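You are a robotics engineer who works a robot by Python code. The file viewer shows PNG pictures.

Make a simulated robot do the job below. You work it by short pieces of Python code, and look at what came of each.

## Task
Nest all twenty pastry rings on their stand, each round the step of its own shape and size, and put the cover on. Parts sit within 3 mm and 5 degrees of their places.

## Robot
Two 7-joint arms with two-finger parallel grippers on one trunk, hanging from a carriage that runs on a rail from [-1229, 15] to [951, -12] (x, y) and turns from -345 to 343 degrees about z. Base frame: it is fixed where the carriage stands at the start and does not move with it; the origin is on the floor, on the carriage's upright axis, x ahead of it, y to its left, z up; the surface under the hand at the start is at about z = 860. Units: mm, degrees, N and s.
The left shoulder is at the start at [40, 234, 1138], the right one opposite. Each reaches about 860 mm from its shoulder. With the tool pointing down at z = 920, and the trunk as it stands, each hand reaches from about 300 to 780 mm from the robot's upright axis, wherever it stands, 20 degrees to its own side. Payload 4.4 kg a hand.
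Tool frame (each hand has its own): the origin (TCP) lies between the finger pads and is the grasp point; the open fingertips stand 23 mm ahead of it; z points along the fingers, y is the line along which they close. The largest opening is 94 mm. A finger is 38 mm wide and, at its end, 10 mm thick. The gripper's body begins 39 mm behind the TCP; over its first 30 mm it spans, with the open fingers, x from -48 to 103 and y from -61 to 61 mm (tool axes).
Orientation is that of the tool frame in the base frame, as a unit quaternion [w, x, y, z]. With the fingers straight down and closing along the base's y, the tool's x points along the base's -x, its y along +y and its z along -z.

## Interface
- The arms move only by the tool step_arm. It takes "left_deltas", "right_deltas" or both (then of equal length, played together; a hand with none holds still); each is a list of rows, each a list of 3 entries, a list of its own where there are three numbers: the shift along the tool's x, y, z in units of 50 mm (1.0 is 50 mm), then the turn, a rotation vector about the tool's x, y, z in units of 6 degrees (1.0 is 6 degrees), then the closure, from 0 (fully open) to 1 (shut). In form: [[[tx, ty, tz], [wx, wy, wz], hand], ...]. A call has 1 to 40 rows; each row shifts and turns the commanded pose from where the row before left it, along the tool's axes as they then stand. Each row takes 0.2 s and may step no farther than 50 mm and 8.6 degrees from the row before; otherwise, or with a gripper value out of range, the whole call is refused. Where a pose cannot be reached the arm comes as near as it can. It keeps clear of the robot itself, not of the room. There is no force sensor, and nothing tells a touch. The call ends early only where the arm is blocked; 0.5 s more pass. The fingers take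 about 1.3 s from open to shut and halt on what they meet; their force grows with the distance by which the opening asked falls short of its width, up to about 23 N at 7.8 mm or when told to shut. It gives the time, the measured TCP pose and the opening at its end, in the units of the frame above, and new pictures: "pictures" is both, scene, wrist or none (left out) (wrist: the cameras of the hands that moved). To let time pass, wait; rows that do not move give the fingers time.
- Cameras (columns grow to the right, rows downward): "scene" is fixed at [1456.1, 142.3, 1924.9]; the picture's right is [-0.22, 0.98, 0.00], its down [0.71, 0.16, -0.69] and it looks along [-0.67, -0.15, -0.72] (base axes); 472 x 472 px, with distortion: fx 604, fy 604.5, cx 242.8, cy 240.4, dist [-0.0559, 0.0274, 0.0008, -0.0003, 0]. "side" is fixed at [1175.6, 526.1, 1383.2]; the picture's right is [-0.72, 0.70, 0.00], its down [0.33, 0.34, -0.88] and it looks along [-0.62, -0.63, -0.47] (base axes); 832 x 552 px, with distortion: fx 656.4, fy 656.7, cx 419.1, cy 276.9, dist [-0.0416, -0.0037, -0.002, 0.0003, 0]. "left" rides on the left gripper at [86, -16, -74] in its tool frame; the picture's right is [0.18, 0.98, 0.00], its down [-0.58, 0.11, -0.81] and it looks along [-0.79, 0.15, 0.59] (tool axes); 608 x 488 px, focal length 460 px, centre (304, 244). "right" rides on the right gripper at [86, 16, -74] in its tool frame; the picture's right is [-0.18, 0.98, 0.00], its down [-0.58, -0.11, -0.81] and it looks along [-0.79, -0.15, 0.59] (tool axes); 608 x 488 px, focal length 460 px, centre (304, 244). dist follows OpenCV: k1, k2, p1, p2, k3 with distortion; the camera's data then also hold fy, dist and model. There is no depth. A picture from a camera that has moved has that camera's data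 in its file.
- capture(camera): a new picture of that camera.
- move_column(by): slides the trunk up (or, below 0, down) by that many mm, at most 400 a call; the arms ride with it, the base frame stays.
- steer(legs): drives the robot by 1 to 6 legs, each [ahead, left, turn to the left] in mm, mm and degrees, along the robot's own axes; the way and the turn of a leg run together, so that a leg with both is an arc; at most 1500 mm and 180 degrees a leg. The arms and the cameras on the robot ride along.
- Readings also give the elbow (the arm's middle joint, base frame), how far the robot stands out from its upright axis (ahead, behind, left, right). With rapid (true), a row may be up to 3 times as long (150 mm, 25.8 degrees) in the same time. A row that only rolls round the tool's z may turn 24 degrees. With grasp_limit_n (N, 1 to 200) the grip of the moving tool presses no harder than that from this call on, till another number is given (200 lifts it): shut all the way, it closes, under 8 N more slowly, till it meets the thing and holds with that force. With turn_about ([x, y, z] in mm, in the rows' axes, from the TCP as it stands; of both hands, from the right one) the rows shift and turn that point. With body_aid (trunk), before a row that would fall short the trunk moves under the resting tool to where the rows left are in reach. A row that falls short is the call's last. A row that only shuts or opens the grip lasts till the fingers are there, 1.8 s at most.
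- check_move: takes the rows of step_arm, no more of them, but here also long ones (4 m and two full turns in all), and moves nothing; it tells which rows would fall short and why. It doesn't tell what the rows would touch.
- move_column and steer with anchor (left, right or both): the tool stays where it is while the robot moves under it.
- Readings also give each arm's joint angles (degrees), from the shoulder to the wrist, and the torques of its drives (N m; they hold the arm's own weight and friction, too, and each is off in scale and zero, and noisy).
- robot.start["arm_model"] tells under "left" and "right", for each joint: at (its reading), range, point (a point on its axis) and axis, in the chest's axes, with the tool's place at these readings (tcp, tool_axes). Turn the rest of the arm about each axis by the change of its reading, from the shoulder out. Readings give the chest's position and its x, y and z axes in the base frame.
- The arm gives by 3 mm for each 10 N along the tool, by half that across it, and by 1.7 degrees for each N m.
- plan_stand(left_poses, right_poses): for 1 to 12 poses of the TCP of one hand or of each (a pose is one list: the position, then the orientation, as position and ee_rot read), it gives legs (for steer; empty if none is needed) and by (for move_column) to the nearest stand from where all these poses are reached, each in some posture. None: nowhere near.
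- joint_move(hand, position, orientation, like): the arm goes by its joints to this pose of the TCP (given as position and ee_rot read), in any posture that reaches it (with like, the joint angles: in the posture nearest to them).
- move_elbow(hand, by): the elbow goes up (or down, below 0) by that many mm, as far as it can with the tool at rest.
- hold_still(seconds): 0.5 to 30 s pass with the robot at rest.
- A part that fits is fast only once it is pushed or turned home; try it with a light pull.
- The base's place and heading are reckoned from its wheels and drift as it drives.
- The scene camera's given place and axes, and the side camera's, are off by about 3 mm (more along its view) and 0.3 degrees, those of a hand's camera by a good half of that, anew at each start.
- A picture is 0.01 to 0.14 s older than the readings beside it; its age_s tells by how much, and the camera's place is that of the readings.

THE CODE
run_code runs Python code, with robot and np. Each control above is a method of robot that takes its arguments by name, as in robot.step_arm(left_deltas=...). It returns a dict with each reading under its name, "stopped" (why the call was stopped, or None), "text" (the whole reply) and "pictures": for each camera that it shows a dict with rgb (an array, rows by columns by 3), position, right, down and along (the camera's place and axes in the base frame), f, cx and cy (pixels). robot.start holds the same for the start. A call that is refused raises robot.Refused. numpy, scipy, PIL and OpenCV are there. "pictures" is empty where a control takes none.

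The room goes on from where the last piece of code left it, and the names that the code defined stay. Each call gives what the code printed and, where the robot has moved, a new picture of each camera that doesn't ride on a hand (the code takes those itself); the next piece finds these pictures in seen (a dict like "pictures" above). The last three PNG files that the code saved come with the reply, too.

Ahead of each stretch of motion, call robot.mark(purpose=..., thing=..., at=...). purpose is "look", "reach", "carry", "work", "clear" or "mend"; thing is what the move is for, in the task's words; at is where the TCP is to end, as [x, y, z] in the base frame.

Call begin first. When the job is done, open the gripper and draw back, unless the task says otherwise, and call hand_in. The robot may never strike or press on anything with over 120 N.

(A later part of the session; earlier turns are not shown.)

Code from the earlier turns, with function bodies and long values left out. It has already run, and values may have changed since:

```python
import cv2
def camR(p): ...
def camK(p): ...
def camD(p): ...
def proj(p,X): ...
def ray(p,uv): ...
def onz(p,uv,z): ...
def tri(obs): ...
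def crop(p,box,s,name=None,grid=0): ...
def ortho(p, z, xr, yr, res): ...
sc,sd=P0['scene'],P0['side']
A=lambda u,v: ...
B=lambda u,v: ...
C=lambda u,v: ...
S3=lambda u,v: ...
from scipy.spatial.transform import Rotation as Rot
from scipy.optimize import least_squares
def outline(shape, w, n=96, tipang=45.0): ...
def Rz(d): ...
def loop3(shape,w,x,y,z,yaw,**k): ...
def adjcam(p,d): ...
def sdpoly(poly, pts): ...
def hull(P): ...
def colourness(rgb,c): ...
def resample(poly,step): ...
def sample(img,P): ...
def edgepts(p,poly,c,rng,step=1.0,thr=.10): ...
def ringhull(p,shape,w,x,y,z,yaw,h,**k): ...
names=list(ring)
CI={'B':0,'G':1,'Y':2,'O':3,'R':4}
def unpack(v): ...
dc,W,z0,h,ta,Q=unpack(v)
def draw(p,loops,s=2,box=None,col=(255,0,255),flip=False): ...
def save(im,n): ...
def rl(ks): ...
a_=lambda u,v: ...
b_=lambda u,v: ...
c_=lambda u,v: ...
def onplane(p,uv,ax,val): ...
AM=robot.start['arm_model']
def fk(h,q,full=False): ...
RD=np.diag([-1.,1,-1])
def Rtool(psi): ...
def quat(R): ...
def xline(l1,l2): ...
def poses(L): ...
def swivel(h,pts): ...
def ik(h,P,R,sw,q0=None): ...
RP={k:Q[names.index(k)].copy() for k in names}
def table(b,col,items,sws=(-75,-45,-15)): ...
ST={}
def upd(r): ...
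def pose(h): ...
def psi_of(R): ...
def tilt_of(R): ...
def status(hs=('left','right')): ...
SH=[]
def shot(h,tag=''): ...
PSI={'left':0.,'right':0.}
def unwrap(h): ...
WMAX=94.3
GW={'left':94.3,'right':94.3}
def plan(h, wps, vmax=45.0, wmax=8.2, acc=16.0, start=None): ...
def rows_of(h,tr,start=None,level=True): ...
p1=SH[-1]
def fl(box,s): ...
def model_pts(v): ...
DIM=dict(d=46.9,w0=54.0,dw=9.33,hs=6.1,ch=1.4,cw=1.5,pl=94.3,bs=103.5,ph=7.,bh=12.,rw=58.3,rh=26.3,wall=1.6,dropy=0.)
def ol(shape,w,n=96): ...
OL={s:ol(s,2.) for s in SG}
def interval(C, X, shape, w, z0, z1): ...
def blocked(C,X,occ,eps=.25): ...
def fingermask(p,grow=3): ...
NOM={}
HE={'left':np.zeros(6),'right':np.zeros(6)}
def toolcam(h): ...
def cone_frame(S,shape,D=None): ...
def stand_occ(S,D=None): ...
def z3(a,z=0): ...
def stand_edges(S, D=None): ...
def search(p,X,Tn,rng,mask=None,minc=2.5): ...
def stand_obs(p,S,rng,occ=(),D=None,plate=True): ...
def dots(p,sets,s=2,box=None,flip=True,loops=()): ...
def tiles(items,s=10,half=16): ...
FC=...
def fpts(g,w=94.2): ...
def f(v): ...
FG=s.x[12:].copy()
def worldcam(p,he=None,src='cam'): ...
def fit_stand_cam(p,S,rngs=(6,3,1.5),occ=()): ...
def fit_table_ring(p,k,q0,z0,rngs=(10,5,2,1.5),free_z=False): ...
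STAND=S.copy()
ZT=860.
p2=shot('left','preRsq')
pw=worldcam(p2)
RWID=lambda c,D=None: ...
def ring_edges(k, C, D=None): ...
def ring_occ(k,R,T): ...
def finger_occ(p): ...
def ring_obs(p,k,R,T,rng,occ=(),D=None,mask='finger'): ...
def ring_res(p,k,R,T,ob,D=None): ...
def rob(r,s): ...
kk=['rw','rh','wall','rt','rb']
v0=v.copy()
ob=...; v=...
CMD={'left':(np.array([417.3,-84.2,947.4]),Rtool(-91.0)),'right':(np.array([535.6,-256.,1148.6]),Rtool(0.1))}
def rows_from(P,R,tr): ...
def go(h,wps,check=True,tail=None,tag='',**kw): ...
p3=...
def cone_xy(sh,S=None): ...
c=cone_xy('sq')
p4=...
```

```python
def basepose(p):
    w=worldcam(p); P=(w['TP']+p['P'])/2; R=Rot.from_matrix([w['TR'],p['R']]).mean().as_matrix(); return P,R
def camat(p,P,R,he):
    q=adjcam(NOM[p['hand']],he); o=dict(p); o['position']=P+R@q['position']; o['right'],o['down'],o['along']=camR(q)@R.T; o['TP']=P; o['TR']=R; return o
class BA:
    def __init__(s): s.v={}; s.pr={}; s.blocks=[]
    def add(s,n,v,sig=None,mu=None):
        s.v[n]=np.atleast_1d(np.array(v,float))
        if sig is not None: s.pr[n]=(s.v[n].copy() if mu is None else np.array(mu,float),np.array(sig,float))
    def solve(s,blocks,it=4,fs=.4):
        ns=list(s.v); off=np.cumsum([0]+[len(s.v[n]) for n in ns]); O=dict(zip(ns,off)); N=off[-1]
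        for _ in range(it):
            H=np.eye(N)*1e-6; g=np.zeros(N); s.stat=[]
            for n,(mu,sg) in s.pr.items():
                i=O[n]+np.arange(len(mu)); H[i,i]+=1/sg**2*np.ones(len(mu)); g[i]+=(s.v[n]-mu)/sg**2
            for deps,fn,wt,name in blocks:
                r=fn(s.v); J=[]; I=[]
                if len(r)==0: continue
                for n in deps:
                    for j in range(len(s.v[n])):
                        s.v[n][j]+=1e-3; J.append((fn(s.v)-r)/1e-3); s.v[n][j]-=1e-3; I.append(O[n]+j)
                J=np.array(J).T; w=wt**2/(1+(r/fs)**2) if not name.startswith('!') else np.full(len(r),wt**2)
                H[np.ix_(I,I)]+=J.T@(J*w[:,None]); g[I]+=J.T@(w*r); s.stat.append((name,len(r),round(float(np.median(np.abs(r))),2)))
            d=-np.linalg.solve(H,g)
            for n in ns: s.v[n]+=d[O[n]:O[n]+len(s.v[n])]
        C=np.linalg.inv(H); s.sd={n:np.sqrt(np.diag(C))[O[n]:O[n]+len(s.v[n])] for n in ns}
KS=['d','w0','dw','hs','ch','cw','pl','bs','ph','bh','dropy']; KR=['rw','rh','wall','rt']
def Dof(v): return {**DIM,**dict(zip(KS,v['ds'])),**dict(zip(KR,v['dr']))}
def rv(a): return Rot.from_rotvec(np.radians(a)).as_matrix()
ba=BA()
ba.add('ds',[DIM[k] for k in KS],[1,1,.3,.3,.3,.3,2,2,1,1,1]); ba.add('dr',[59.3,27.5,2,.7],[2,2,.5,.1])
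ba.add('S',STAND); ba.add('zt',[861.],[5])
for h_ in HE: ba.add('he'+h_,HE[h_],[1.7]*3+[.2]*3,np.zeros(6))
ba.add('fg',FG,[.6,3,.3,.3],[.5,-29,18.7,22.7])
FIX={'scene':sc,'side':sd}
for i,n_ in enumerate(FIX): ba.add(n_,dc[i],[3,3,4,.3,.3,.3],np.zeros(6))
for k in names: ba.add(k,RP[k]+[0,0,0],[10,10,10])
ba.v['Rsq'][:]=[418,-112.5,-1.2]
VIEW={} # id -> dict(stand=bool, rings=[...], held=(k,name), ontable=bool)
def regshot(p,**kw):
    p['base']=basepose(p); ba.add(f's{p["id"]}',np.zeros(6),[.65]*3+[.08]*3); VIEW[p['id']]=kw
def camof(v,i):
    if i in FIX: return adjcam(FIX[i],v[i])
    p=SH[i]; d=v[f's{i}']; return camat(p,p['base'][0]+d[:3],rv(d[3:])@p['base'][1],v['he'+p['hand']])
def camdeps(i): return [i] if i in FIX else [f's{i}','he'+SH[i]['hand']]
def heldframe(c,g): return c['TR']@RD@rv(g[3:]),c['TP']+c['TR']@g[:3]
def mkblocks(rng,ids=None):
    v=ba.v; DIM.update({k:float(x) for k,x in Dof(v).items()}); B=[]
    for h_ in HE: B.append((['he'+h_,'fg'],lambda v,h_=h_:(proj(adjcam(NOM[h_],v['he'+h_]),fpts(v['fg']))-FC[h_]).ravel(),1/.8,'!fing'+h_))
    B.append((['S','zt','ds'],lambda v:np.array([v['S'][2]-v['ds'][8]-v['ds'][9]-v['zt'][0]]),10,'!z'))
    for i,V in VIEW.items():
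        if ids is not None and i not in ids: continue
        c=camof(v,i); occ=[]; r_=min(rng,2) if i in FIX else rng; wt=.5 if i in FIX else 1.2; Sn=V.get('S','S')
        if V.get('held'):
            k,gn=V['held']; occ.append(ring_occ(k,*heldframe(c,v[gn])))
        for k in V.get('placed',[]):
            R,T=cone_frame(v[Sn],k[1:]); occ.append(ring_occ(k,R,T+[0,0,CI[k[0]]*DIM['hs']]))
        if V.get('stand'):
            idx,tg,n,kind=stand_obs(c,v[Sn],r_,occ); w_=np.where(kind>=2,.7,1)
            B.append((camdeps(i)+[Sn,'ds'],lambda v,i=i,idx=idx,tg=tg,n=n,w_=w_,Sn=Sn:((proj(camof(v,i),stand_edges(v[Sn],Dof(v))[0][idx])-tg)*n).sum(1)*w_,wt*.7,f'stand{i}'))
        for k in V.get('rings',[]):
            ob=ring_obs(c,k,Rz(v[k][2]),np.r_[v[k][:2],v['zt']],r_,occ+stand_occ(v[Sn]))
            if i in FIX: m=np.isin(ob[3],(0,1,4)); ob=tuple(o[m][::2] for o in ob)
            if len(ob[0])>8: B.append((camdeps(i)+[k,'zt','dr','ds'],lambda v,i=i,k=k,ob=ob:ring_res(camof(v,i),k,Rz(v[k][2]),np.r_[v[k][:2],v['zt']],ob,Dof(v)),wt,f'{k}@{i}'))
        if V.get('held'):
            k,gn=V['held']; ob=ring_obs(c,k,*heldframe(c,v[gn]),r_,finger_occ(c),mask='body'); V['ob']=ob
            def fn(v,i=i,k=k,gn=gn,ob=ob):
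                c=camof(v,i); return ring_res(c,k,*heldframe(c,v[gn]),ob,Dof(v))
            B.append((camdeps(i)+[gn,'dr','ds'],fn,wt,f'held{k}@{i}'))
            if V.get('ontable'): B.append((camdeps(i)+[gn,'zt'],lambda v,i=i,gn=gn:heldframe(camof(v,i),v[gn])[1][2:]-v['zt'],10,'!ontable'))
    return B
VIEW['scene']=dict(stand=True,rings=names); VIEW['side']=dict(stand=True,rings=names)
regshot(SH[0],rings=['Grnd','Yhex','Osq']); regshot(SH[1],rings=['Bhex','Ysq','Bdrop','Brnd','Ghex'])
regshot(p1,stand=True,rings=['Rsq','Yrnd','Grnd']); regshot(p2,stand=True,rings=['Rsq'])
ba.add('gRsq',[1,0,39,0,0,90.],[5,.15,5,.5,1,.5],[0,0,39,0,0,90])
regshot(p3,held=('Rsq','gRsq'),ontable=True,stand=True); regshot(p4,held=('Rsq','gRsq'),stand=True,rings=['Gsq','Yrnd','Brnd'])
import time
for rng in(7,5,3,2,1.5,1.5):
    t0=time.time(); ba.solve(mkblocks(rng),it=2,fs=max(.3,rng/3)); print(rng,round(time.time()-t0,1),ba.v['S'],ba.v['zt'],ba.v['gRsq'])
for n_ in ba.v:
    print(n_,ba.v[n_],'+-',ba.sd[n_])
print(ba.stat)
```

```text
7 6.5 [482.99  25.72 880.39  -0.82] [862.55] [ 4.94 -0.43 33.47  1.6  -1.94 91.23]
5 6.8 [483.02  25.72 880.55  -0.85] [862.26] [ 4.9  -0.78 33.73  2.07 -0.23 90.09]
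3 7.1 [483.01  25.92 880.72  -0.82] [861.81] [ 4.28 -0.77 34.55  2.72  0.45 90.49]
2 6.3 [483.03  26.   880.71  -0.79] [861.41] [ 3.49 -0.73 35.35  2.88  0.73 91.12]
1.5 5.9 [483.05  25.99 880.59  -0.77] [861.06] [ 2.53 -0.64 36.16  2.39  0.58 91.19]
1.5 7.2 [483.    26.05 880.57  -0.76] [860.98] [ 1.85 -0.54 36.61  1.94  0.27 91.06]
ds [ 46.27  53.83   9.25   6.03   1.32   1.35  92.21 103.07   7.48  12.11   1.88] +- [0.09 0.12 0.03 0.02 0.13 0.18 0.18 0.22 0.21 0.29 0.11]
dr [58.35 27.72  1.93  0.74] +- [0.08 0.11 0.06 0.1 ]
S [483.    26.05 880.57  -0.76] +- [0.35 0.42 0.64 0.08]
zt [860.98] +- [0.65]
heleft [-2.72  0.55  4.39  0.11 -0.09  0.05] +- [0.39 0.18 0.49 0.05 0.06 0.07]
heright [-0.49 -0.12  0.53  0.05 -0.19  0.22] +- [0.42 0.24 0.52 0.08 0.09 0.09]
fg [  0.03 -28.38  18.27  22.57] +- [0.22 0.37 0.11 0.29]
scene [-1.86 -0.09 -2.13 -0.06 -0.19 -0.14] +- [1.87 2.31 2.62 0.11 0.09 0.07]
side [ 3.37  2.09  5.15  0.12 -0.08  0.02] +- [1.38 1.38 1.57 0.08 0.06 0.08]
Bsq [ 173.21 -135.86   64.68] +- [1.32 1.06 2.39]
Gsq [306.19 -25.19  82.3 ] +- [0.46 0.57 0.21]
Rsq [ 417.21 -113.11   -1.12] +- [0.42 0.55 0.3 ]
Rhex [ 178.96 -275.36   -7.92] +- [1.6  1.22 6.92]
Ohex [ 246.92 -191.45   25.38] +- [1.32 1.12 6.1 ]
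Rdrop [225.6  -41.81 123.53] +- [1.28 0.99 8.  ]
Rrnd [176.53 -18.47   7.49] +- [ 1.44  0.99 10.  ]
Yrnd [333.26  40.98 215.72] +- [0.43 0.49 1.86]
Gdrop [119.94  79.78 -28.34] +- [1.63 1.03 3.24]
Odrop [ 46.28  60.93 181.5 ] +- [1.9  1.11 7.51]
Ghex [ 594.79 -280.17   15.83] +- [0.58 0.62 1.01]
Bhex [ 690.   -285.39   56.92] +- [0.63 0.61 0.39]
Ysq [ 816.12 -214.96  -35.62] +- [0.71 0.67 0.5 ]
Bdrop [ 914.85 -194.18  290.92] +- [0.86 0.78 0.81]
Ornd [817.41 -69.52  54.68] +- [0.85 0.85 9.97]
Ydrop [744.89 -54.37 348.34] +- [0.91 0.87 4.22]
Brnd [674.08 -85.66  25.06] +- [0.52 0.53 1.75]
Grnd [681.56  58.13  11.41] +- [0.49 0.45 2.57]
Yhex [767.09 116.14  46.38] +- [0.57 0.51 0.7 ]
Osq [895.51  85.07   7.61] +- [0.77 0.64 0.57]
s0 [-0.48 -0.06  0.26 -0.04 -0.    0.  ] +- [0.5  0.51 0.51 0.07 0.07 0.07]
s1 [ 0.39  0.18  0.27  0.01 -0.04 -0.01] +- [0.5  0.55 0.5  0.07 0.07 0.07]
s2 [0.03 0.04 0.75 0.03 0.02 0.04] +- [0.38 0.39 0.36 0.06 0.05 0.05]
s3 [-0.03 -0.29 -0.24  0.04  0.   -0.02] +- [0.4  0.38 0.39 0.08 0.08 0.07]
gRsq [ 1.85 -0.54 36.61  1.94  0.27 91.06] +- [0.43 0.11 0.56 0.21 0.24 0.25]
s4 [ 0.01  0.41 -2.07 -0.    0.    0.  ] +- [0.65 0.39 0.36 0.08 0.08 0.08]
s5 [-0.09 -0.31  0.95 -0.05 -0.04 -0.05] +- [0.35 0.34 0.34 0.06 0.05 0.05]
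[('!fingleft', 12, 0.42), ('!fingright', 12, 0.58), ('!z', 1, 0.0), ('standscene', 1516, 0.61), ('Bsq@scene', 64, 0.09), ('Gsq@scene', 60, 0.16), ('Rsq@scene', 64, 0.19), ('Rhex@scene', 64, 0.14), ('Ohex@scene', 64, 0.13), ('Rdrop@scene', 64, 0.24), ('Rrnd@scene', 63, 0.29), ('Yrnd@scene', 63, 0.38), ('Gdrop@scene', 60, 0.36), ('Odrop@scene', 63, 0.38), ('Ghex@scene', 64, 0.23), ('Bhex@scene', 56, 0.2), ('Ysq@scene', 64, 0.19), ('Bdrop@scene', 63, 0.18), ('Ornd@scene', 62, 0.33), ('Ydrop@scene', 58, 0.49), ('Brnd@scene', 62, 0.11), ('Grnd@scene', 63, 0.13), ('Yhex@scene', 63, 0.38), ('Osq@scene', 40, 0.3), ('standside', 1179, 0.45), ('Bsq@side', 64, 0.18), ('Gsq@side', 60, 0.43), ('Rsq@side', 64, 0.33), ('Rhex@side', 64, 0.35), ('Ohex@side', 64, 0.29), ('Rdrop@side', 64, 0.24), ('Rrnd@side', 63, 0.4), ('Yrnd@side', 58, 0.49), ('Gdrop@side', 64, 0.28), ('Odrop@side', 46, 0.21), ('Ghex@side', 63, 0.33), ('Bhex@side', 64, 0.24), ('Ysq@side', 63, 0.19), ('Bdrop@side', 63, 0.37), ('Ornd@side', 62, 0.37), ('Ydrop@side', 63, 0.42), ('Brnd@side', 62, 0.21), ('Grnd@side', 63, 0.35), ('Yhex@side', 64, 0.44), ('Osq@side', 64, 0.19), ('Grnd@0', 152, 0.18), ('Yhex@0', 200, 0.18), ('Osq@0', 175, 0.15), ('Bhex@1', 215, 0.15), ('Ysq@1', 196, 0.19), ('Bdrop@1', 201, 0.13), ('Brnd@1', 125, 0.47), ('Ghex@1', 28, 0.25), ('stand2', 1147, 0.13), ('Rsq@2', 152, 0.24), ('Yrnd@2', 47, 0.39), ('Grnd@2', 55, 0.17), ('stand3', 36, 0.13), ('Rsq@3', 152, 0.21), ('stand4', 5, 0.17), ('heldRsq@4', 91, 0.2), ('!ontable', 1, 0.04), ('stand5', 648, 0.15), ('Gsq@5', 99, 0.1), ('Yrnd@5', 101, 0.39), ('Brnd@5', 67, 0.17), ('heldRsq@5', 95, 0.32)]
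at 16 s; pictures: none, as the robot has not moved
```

```python
f25=fl((0,0,608,360),2.5)
c=camof(ba.v,p4['id']); r=RWID('R')/2; hh=DIM['rh']
uv=np.array([f25(644,658),f25(836,690),f25(632,486),f25(688,352)])
def f(g):
    R,T=heldframe(c,np.r_[g,0,0,0]); X=np.array([[-r,r,0],[-r,-r,0],[-r,r,hh-.3],[r-.2,r-.2,hh-.2]])@R.T+T
    return (proj(c,X)-uv).ravel()
s=least_squares(f,[0,0,38]); print(s.x,s.fun)
ba.v['gRsq'][:]=np.r_[s.x,0,0,90]; ba.pr['gRsq']=(np.array([0,0,38,0,0,90.]),np.array([5,.15,5,.3,.5,.2]))
for rng in(3,2,1.5,1.5):
    ba.solve(mkblocks(rng),it=2,fs=max(.3,rng/3)); print(rng,ba.v['S'],ba.v['zt'],ba.v['gRsq'],ba.v['heleft'],ba.v['dr'])
def showheld(p,k,g,name='a.png',s=5,box=(170,0,420,230),c=None,ob=None):
    c=c or camof(ba.v,p['id']); R,T=heldframe(c,g); ob=ob or VIEW[p['id']]['ob']
    X=ring_edges(k,R.T@(c['position']-T))[0][ob[0]]@R.T+T
    save(dots(c,[(ob[1],(0,255,0)),(proj(c,X),(0,120,255))],s,box),name)
showheld(p4,'Rsq',ba.v['gRsq'],s=7,box=(220,40,400,230))
print([x for x in ba.stat if 'scene' not in x[0] and 'side' not in x[0]]); print([ba.v[f's{i}'] for i in range(6)],ba.v['fg'],ba.v['ds'])
```

```text
[-3.23  0.31 39.96] [-1.38 -0.39 -0.06  0.27 -0.06 -0.11  1.51  0.24]
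3 [482.31  26.62 881.09  -0.79] [861.7] [-1.64  0.23 38.48 -0.23  0.28 89.98] [-1.69  0.13  3.26  0.1  -0.08  0.03] [58.34 27.31  2.05  0.73]
2 [482.34  26.6  881.04  -0.77] [861.55] [-1.96  0.23 38.82 -0.16  0.34 89.98] [-1.67  0.1   3.25  0.09 -0.09  0.02] [58.38 27.27  2.11  0.71]
1.5 [482.41  26.68 880.97  -0.76] [861.45] [-2.07  0.22 38.92 -0.16  0.35 89.97] [-1.72  0.09  3.27  0.09 -0.08  0.01] [58.5  27.24  2.15  0.71]
1.5 [482.43  26.69 880.96  -0.76] [861.44] [-2.06  0.22 38.91 -0.17  0.34 89.97] [-1.73  0.08  3.27  0.09 -0.07  0.01] [58.59 27.24  2.16  0.7 ]
[('!fingleft', 12, 0.29), ('!fingright', 12, 0.48), ('!z', 1, 0.0), ('Grnd@0', 152, 0.17), ('Yhex@0', 199, 0.21), ('Osq@0', 176, 0.12), ('Bhex@1', 215, 0.17), ('Ysq@1', 196, 0.18), ('Bdrop@1', 201, 0.12), ('Brnd@1', 123, 0.33), ('Ghex@1', 28, 0.23), ('stand2', 1153, 0.13), ('Rsq@2', 151, 0.24), ('Yrnd@2', 47, 0.4), ('Grnd@2', 55, 0.16), ('stand3', 31, 0.16), ('Rsq@3', 152, 0.17), ('stand4', 5, 0.25), ('heldRsq@4', 80, 0.17), ('!ontable', 1, 0.03), ('stand5', 653, 0.14), ('Gsq@5', 101, 0.12), ('Yrnd@5', 101, 0.61), ('Brnd@5', 67, 0.21), ('heldRsq@5', 80, 0.12)]
[array([-0.16,  0.53,  0.03,  0.01, -0.02,  0.02]), array([ 0.71,  0.27,  0.07,  0.02, -0.04, -0.02]), array([-0.24, -0.25,  0.19,  0.02,  0.03,  0.01]), array([-0.13, -0.93, -1.39,  0.03, -0.04, -0.03]), array([ 0.01,  0.87,  0.64, -0.  ,  0.  ,  0.01]), array([-0.35, -0.63,  0.35, -0.05, -0.02, -0.08])] [  0.66 -28.95  18.46  22.64] [ 46.3   53.87   9.26   6.04   1.32   1.35  92.26 103.13   7.47  12.04   1.9 ]
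at 16 s; pictures: a.png
```

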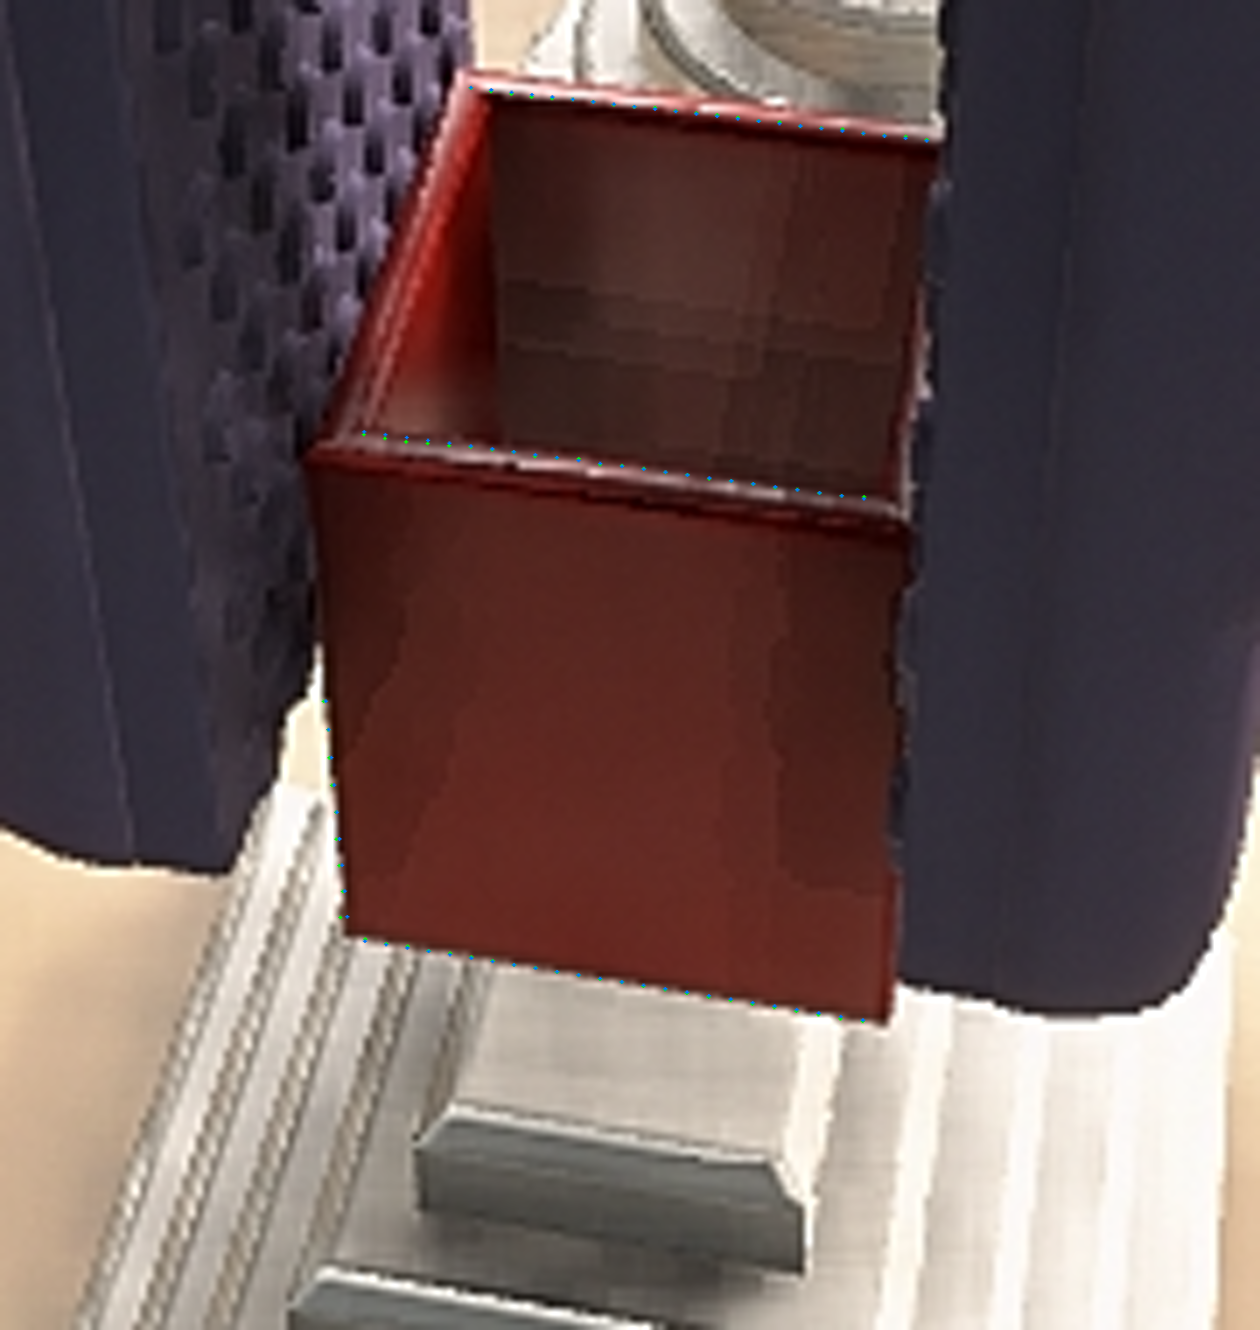

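```python
STAND=ba.v['S'].copy(); ZT=float(ba.v['zt'][0]); HE['left']=ba.v['heleft'].copy(); HE['right']=ba.v['heright'].copy()
c=camof(ba.v,p4['id']); R,T=heldframe(c,ba.v['gRsq']); Rc,Tc=cone_frame(STAND,'sq'); seat=Tc+[0,0,4*DIM['hs']]
d=seat-T; dyaw=(np.degrees(np.arctan2(Rc[1,0],Rc[0,0])-np.arctan2(R[1,0],R[0,0]))+45)%90-45
print('ring foot',T,'seat',seat,'d',d,'dyaw',dyaw,'tilt',tilt_of(R))
C0=CMD['left'][0]; tgt=C0+d+[0,0,.6]
p5=go('left',[dict(p=[tgt[0],tgt[1],tgt[2]+11],psi=PSI['left']+dyaw,v=8),dict(p=tgt,v=5)],tag='seatRsq')
save(draw(p5,[],2.5,(0,0,608,360),flip=True),'a.png')
regshot(p5,held=('Rsq','gRsq'),stand=True)
for rng in(5,3,1.5): ba.solve(mkblocks(rng,ids=[2,3,4,5,6]),it=2,fs=max(.3,rng/3))
c=camof(ba.v,p5['id']); R,T=heldframe(c,ba.v['gRsq']); print('foot-seat',T-cone_frame(ba.v['S'],'sq')[1]-[0,0,4*DIM['hs']],ba.stat[-2:])
showheld(p5,'Rsq',ba.v['gRsq'],'b.png',s=6,box=(200,10,420,230))
```

```text
ring foot [436.71  70.59 922.2 ] seat [436.75  73.59 905.11] d [  0.04   3.01 -17.09] dyaw -0.010006686159570677 tilt [0.49 0.15]
left 4 rows -> cmd [437.02  75.96 944.51 -90.81] read [-1.82  0.34  0.59] cam [-1.15  0.59 -0.42] dpsi 0.21 tilt [-0.1  -0.15] w 21.4 
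    elb [330.4, 359.7, 1233.8] q [ 55  24 -98  90  56 -70 -16] chest 1438.0 t 17.1
foot-seat [-0.47 -1.09 -0.67] [('stand6', 632, 0.17), ('heldRsq@6', 80, 0.24)]
at 17 s; pictures: scene, side, a.png, b.png
```

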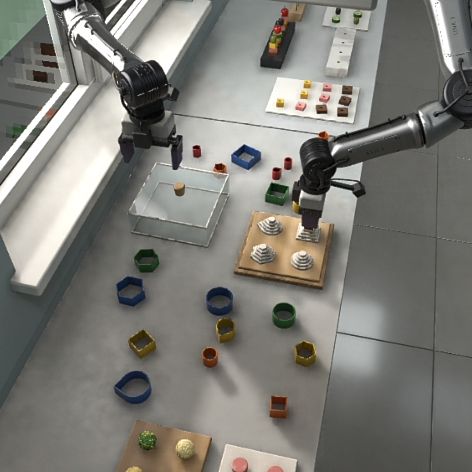

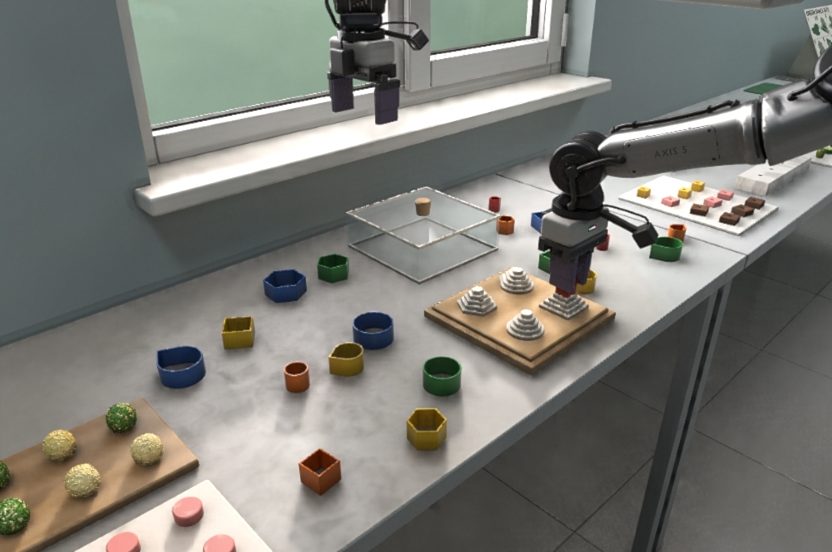

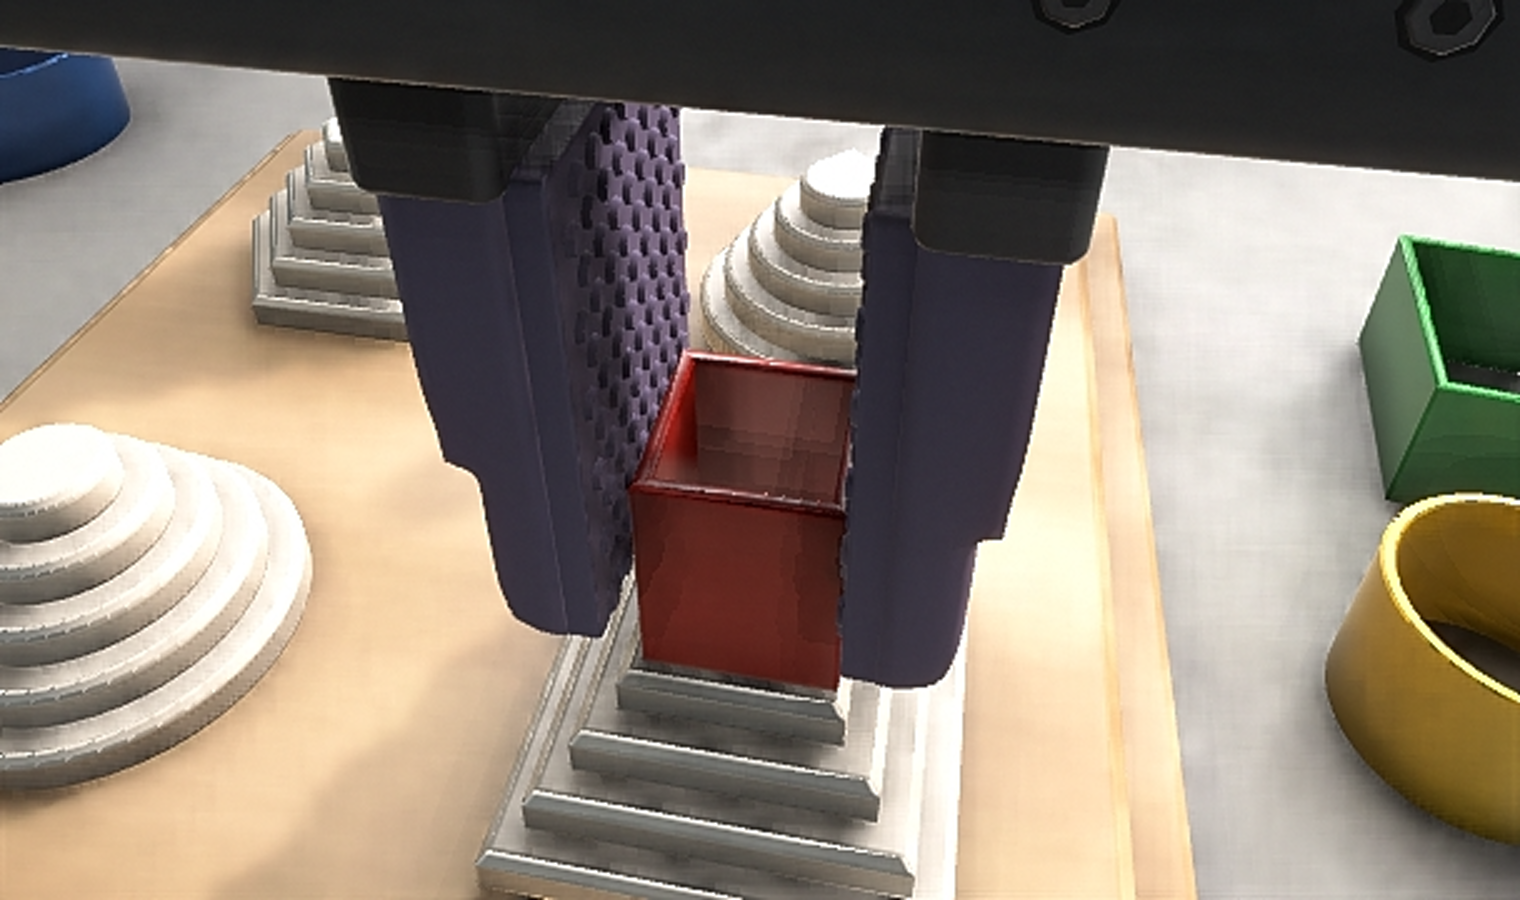

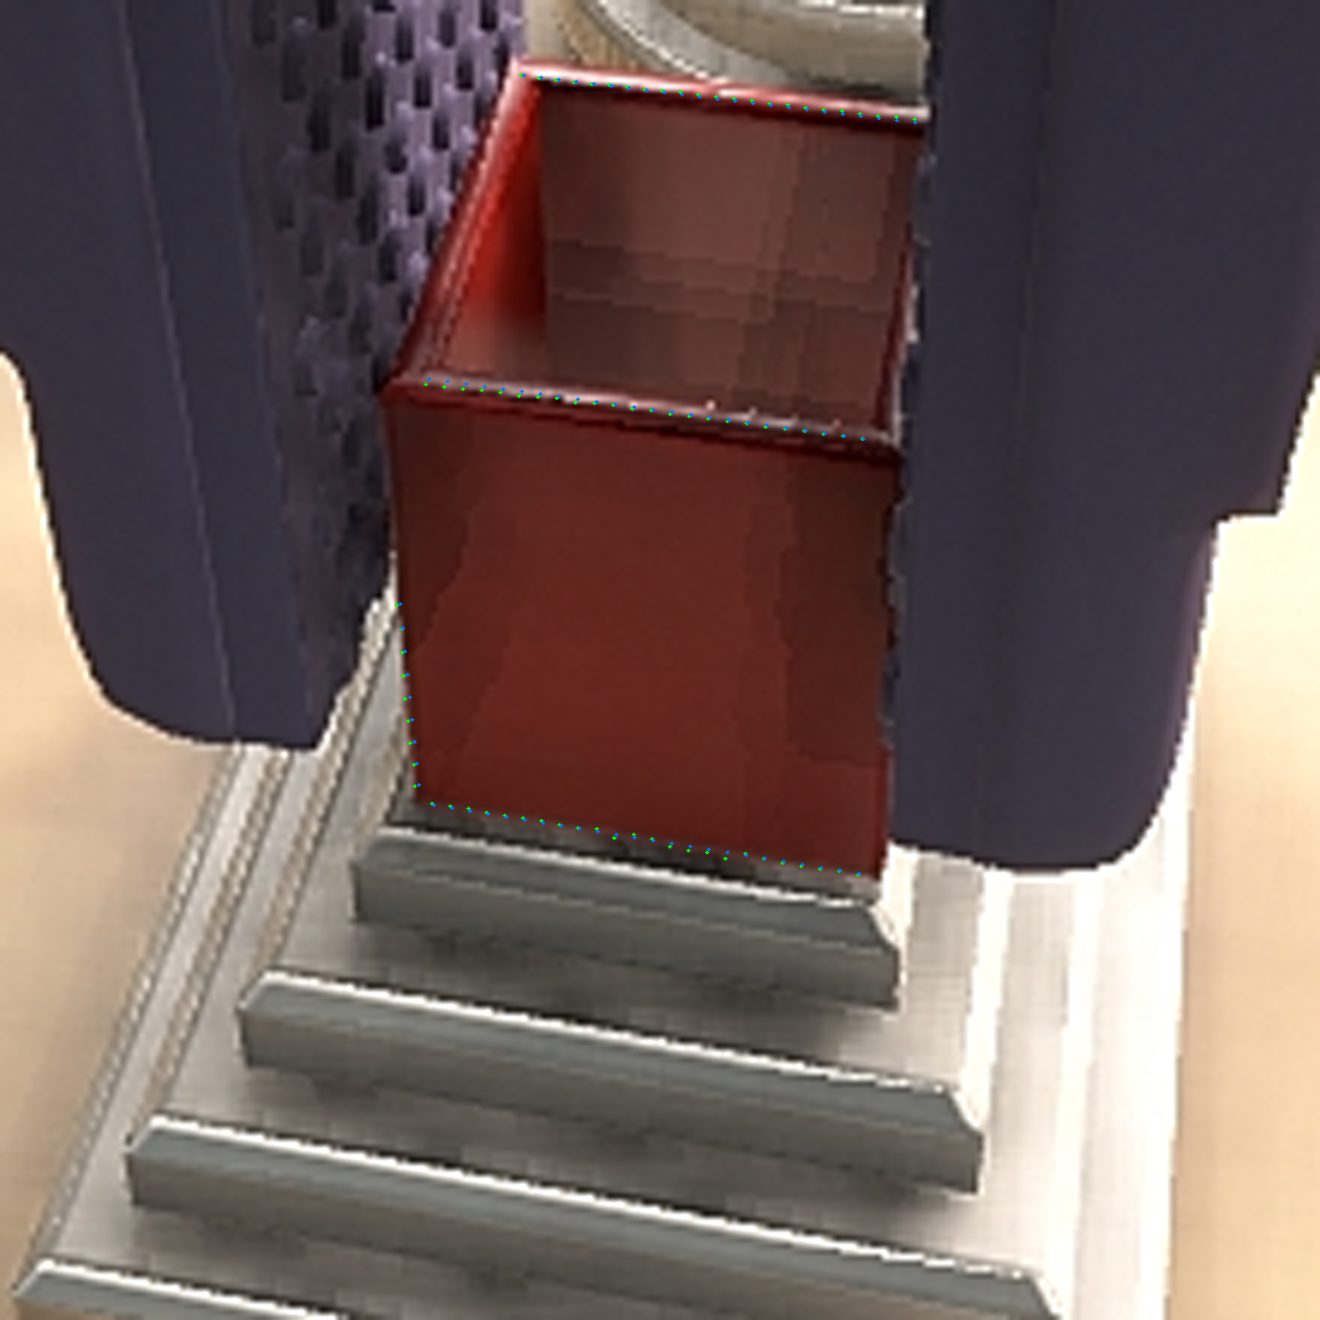

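```python
for i in range(3,7):
    c=camof(ba.v,i); p=SH[i]; print(i,p['tag'],c['TP'],'vs cmd',c['TP']-p['cmd'][:3] if 'cmd' in p else '', 'read-est',p['P']-c['TP'],'cam-est',worldcam(p)['TP']-c['TP'],tilt_of(c['TR']))
print(ba.v['gRsq'],ba.v['S'],ba.v['zt'],ba.v['dr'],ba.v['heleft'])
def simik(h,q,tr,chest,wj=None):
    q=np.array(q,float); out=[]; rg=np.array(AM[h]['range']); wj=np.ones(7) if wj is None else np.array(wj)
    for t in tr:
        for it in range(6):
            p,Rt,pts,axs=fk(h,q,True); e=np.r_[t[:3]-chest-p,Rot.from_matrix(Rtool(t[3])@Rt.T).as_rotvec()*200]
            J=np.r_[np.cross(axs,p-pts).T,axs.T*200]*wj
            q=np.clip(q+wj*np.degrees(J.T@np.linalg.solve(J@J.T+np.eye(6)*10,e)),rg[:,0],rg[:,1])
        out.append(np.r_[q,pts[3]+chest,swivel(h,pts),np.linalg.norm(e)])
    return np.array(out)
ch=np.array([0,0,1438.])
q=[66.4,36.5,-77.0,91.9,71.2,-89.2,53.5]; prev=np.array([552.9,187.8,1137.5,0])
for t,obs in(([471.5,125.5,1009.3,-90],[61,32,-94,96,62,-74,-21]),([417,-84,947,-91],[53,2,-97,75,55,-75,-11]),([417.8,-112,899,-91],[49,-5,-98,61,54,-69,-16]),([417.8,-112,975,-91],None),([437,73,961,-91],[56,24,-97,92,58,-72,-16])):
    o=simik('left',q,np.linspace(prev,t,15),ch); q=o[-1,:7]; prev=np.array(t,float); print(o[-1].round(),obs)
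```

```text
3 preRsq [416.73 -84.84 946.77] vs cmd  read-est [-1.03  0.44  0.73] cam-est [1.04 0.86 0.76] [0.09 0.03]
4 gripRsq [ 416.8  -110.69  900.33] vs cmd [-1.    1.31  1.33] read-est [-0.4  -0.41 -0.83] cam-est [ 0.39 -0.31 -0.43] [-0.04  0.1 ]
5 hovRsq [436.73  73.27 960.83] vs cmd [-0.25  0.32 -0.17] read-est [ 0.47 -0.87 -0.43] cam-est [0.04 1.24 0.29] [-0.19 -0.26]
6 seatRsq [436.02  76.59 944.67] vs cmd [-1.    0.63  0.16] read-est [-0.82 -0.29  0.43] cam-est [-0.15 -0.04 -0.58] [-0.06 -0.22]
[-2.2   0.24 39.17 -0.74 -0.64 90.05] [482.4   28.57 881.92  -0.64] [861.17] [58.8  27.68  2.05  0.71] [-0.5  -0.37  1.83  0.06 -0.04 -0.09]
[  61.   31.  -94.   95.   63.  -74.  -21.  334.  403. 1275.   -4.    0.] [61, 32, -94, 96, 62, -74, -21]
[  54.    2.  -97.   75.   56.  -74.  -10.  341.  216. 1214.  -16.    0.] [53, 2, -97, 75, 55, -75, -11]
[  50.   -5.  -99.   61.   55.  -69.  -15.  320.  169. 1196.  -18.    0.] [49, -5, -98, 61, 54, -69, -16]
[  56.   -1.  -96.   75.   58.  -77.   -9.  347.  195. 1225.  -17.    0.] None
[  57.   24.  -97.   92.   57.  -72.  -16.  334.  360. 1240.   -7.    0.] [56, 24, -97, 92, 58, -72, -16]
at 17 s; pictures: none, as the robot has not moved
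```

```python
ba.pr['dr']=(np.array([58.8,27.7,1.95,.7]),np.array([.15,.15,.1,.05]))
for rng in(2,1.5): ba.solve(mkblocks(rng),it=2,fs=.4)
def sync():
    global STAND,ZT
    STAND=ba.v['S'].copy(); ZT=float(ba.v['zt'][0])
    for h in HE: HE[h]=ba.v['he'+h].copy()
    DIM.update({k:float(x) for k,x in Dof(ba.v).items()})
    print('S',STAND,'zt',ZT,'HE',HE,'dr',ba.v['dr'])
sync()
PLACED=[]; HELD={}
def seat_of(k,S=None):
    R,T=cone_frame(STAND if S is None else S,k[1:]); return R,T+[0,0,CI[k[0]]*DIM['hs']]
def release(h,k,extra=9,lift=28):
    P=CMD[h][0]; w=RWID(k[0])+extra; top=max(P[2]+lift,STAND[2]+4*DIM['hs']+DIM['rh']+23+6)
    robot.mark(purpose='clear',thing=label(k),at=[P[0],P[1],top])
    GW[h]=w; c=float(1-w/WMAX); tr=plan(h,[dict(p=[P[0],P[1],top],v=25)],start=(P,PSI[h]))
    r=upd(robot.step_arm(**{h+'_deltas':[[[0,0,0],[0,0,0],c]]+rows_from(*CMD[h],tr)}))
    CMD[h]=(tr[-1,:3].copy(),CMD[h][1]); PLACED.append(k); HELD.pop(h,None)
    if r['stopped']: print(r['text']); raise RuntimeError(r['stopped'])
    p=shot(h,'after'+k); p['cmd']=tr[-1,:4].copy(); p['placed']=list(PLACED); print('released',k,'w',ST[h+'_gripper_width'],'t',ST['time']); return p
def label(k): return {'B':'blue','G':'green','Y':'yellow','O':'orange','R':'red'}[k[0]]+' '+{'rnd':'round','sq':'square','hex':'hexagonal','drop':'drop-shaped'}[k[1:]]+' pastry ring'
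def preview(h,wps,show=True):
    tr=plan(h,wps,start=(CMD[h][0],PSI[h])); ch=np.array([ST['robot x, y, heading'][0]+3.8,0,ST['chest position'][2]])
    o=simik(h,ST[h+'_joint angles'],tr,ch); rg=np.array(AM[h]['range']); m=np.minimum(o[:,:7]-rg[:,0],rg[:,1]-o[:,:7]).min(0)
    if show: print('preview',len(tr),'rows; margins',m.round(),'elbow y range',o[:,8].min().round(),o[:,8].max().round(),'z min',o[:,9].min().round(),'end',o[-1,7:].round())
    return o
DEPTH=12.
def pickpath(h,k,psi,via=(),zc=968,off=(0,0),extra=16):
    x,y=ba.v[k][:2]+off; z=ZT+DIM['rh']-DEPTH+22.8; P=CMD[h][0]; w=min(94.3,RWID(k[0])+extra)
    wps=[dict(w=w,**v_) for v_ in via]
    return wps+[dict(p=[x,y,z+45],psi=psi,w=w,r=25),dict(p=[x,y,z],v=18)]
def pick(h,k,psi,**kw):
    wps=pickpath(h,k,psi,**kw); preview(h,wps)
    robot.mark(purpose='reach',thing=label(k),at=[float(a) for a in wps[-1]['p']])
    p=go(h,wps,tail=0,grasp_limit_n=12,tag='grip'+k); p['placed']=list(PLACED); return p
p6=release('left','Rsq'); save(draw(p6,[],2,(0,0,608,360),flip=True),'a.png')
p7=pick('left','Rdrop',-85,via=[dict(p=[370,35,976],psi=-89,r=40)])
save(draw(p7,[],2.5,(0,0,608,360),flip=True),'b.png')
```

```text
S [482.53  28.14 881.64  -0.62] zt 861.2331101443922 HE {'left': array([-0.76, -0.36,  2.1 ,  0.05, -0.03, -0.11]), 'right': array([ 1.67,  0.25, -1.88,  0.03, -0.16,  0.21])} dr [58.76 27.62  2.04  0.7 ]
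released Rsq w 30.7 t 18.7
preview 10 rows; margins [106.  33.  41.  37. 107.  30. 153.] elbow y range 270.0 364.0 z min 1145.0 end [ 273.  270. 1145.  -29.    0.]
left 11 rows -> cmd [224.08 -41.83 899.65 -85.  ] read [-2.28 -0.87  0.05] cam [-1.23 -1.37 -0.2 ] dpsi 0.07 tilt [-0.06 -0.19] w 21.8 
    elb [270.5, 267.8, 1143.6] q [  40   10 -106   99   36  -80   17] chest 1438.1 t 22.3
at 22 s; pictures: scene, side, a.png, b.png
```

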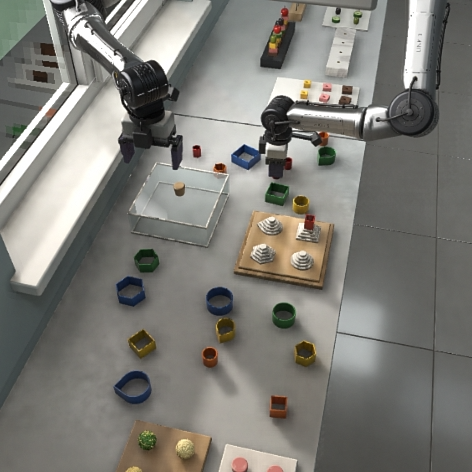

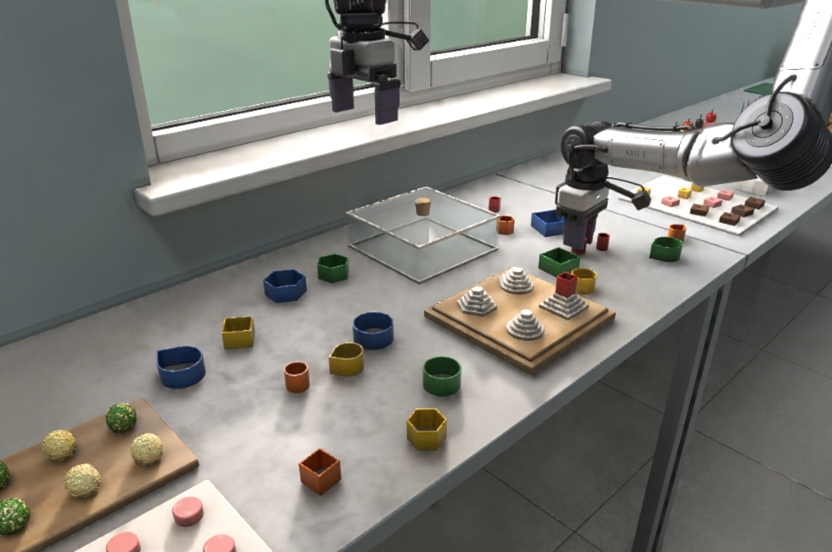

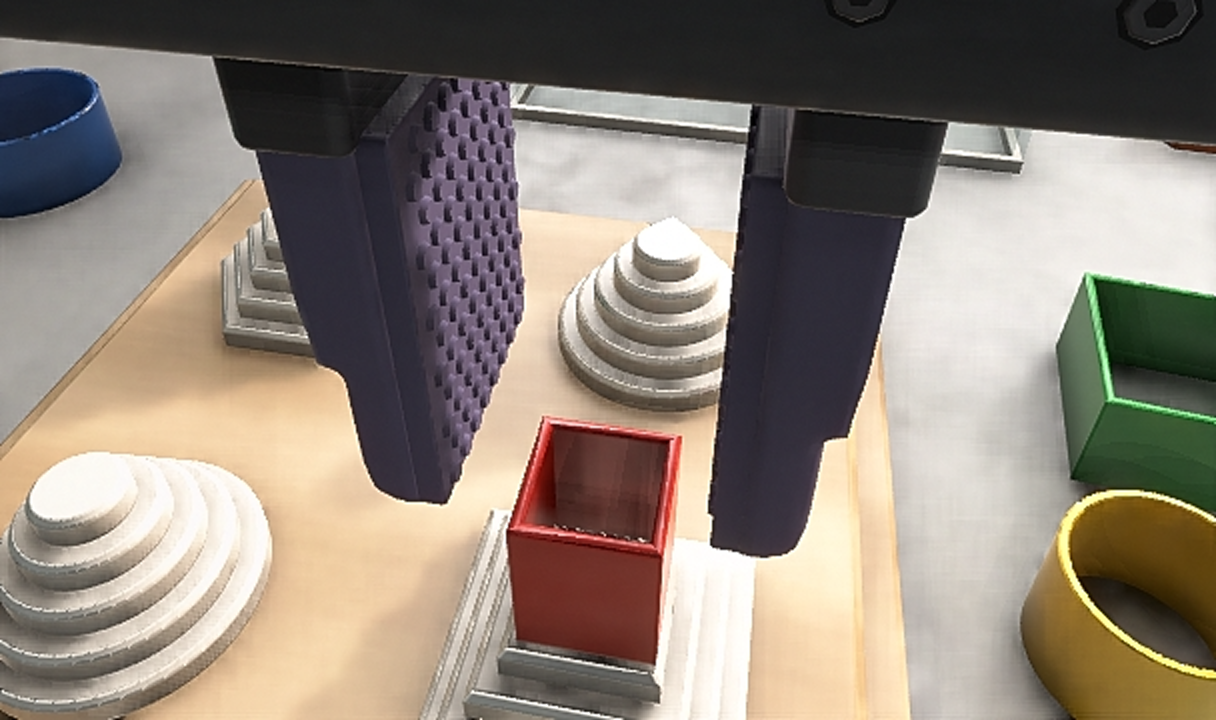

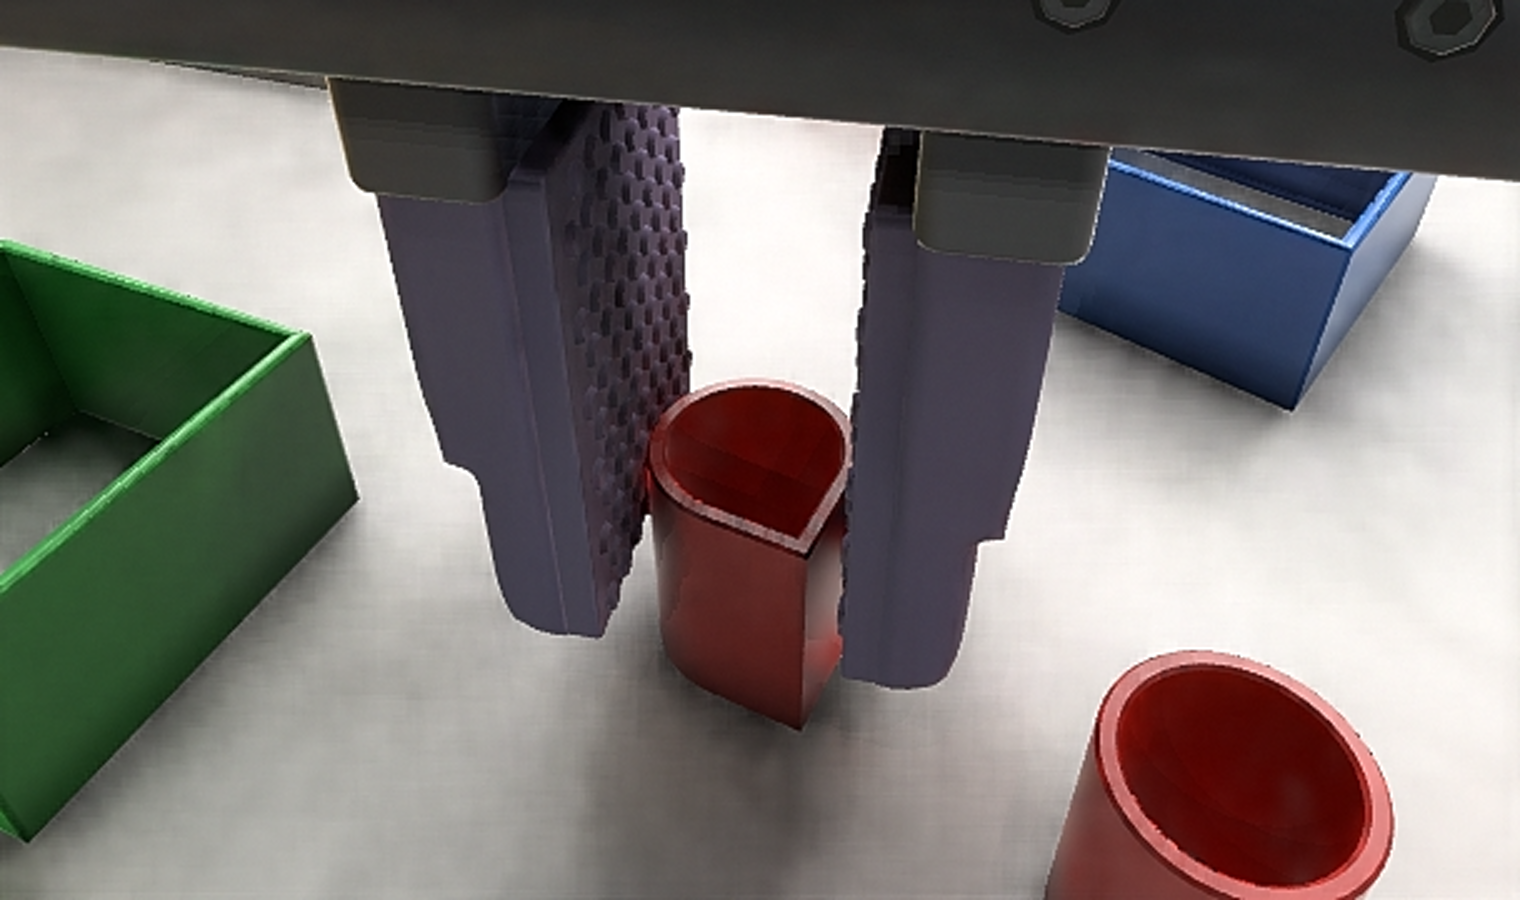

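```python
def ring_edges(k,C,D=None):
    D=D or DIM; sh=k[1:]; m,t,nn=OL[sh]; r=RWID(k[0],D)/2; h=D['rh']; T=z3(t); N=z3(nn); out=[]
    def tube(rc,zc,rho,sgn,kind,cond):
        X=z3(m*rc,zc); V=C-X; V/=np.linalg.norm(V,axis=1)[:,None]; u=np.cross(T,V); u/=np.linalg.norm(u,axis=1)[:,None]
        u*=np.sign((u*N).sum(1)*sgn[0]+u[:,2]*sgn[1]+1e-12)[:,None]
        out.append((X+u*rho,T,u,cond((V*N).sum(1)),np.full(len(X),kind)))
    tube(r-.1,.1,.1,(1,-1),0,lambda f:f>.03)
    tube(r-D['rt'],h-D['rt'],D['rt'],(1,1),1,lambda f:f<-.03)
    tube(r-D['wall']+.15,h-.15,.15,(-1,1),2,lambda f:f>.1)
    tube(r-D['wall']+.1,.1,.1,(-1,-1),3,lambda f:f<-.1)
    o=outline(sh,2*r,96 if sh in('sq','hex') else 384); d=o-C[:2]; c0=-C[:2]
    ang=np.arctan2(c0[0]*d[:,1]-c0[1]*d[:,0],d@c0); zs=np.linspace(1.5,h-1.5,16)
    for i in(ang.argmin(),ang.argmax()):
        u=np.r_[o[i]/np.linalg.norm(o[i]),0]
        out.append((np.c_[np.tile(o[i],(16,1)),zs],np.tile([0,0,1.],(16,1)),np.tile(u,(16,1)),np.ones(16,bool),np.full(16,4)))
    return [np.concatenate([o[i] for o in out]) for i in range(5)]
def curcam(p):
    P,R=basepose(p); return camat(p,P,R,HE[p['hand']])
def gradimg(p):
    if 'gx' not in p:
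        f=cv2.GaussianBlur(p['rgb'].astype(np.float32),(0,0),1.3); p['gx']=cv2.Sobel(f,-1,1,0)/8; p['gy']=cv2.Sobel(f,-1,0,1)/8
    return p['gx'],p['gy']
def edgescore(c,gx,gy,X,Tn,w):
    uv=proj(c,X); t=proj(c,X+Tn*.2)-uv; t/=np.linalg.norm(t,axis=1)[:,None]+1e-9
    ok=(uv[:,0]>1)&(uv[:,0]<606)&(uv[:,1]>1)&(uv[:,1]<300); i=np.clip(uv.round().astype(int),0,[607,487])
    g=np.linalg.norm(gx[i[:,1],i[:,0]]*t[:,1:]-gy[i[:,1],i[:,0]]*t[:,:1],axis=1)
    return (np.sqrt(np.minimum(g,30))*w*ok).sum()/((w*ok).sum()+5)
KW=np.array([1,.5,.4,.6,1.])
def fit_held(p,k,g0,coarse=True,ontable=False,c=None,zsig=.25,yawr=18):
    c=c or curcam(p); g=np.array(g0,float); sh=k[1:]
    if ontable:
        Rw=Rz(psi_of(c['TR'])+g[5]); g[3:]=np.degrees(Rot.from_matrix(RD.T@c['TR'].T@Rw@Rz(-g[5])).as_rotvec()); g[5]=g0[5]
        g[2]=(ZT-c['TP'][2]-c['TR'][2,:2]@g[:2])/c['TR'][2,2]
    fo=finger_occ(c)
    if coarse:
        gx,gy=gradimg(p); best=(-1,None)
        for dy in({'drop':np.arange(-yawr,yawr+1,3.),'rnd':[0]}.get(sh,[-2,0,2])):
            gg=g+[0,0,0,0,0,dy]; R,T=heldframe(c,gg); X,Tn,u,sel,kind=ring_edges(k,R.T@(c['position']-T))
            sel&=~blocked(c['position'],(X+u*.8)@R.T+T,[ring_occ(k,R,T)]+fo); Xw=X[sel]@R.T+T; Tw=Tn[sel]@R.T
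            for dx in np.arange(-7,7.1,.35):
                s_=edgescore(c,gx,gy,Xw+c['TR'][:,0]*dx,Tw,KW[kind[sel]])
                if s_>best[0]: best=(s_,gg+[dx,0,0,0,0,0])
        g=best[1]
    mu=g.copy(); sg=np.array([5,.4,zsig,.3,.3,{'drop':10,'rnd':.01}.get(sh,1.)])
    for rng in(3,2,1.5):
        ob=ring_obs(c,k,*heldframe(c,g),rng,fo,mask='body')
        s=least_squares(lambda g:np.r_[rob(ring_res(c,k,*heldframe(c,g),ob),rng/4)*KW[ob[3]],(g-mu)/sg],g); g=s.x
    res=ring_res(c,k,*heldframe(c,g),ob)
    print('held',k,g,'n',len(res),'med by kind',[(int(kk_),int((ob[3]==kk_).sum()),round(float(np.median(np.abs(res[ob[3]==kk_]))),2)) for kk_ in np.unique(ob[3])])
    return g,ob,c
def heldframe(c,g): return c['TR']@RD@rv([g[3],g[4],0])@Rz(g[5]),c['TP']+c['TR']@g[:3]
def aftergrip(p,k,yaw=None):
    h=p['hand']; rel=(ba.v[k][2] if yaw is None else yaw)-PSI[h]
    if k[1:]=='sq': rel=0
    if k[1:]=='hex': rel=30
    if k[1:]=='rnd': rel=0
    g,ob,c=fit_held(p,k,[0,0,39,0,0,rel],ontable=True); HELD[h]=(k,g); p['g']=g
    wpx=int(RWID(k[0])*2.6+45); showheld(p,k,g,'a.png',s=max(3,int(560/wpx)),box=(max(0,305-wpx),0,min(608,305+wpx),280),c=c,ob=ob); return g
ba.pr['gRsq']=(np.array([0,0,38,0,0,90.]),np.array([5,.3,5,.3,.3,.3]))
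DIM['rt']=.5
g=aftergrip(p7,'Rdrop')
```

```text
held Rdrop [  1.64  -0.21  38.29   0.08   0.09 209.9 ] n 132 med by kind [(0, 35, 0.11), (1, 42, 0.75), (2, 39, 0.93), (4, 16, 0.24)]
at 22 s; pictures: a.png
```

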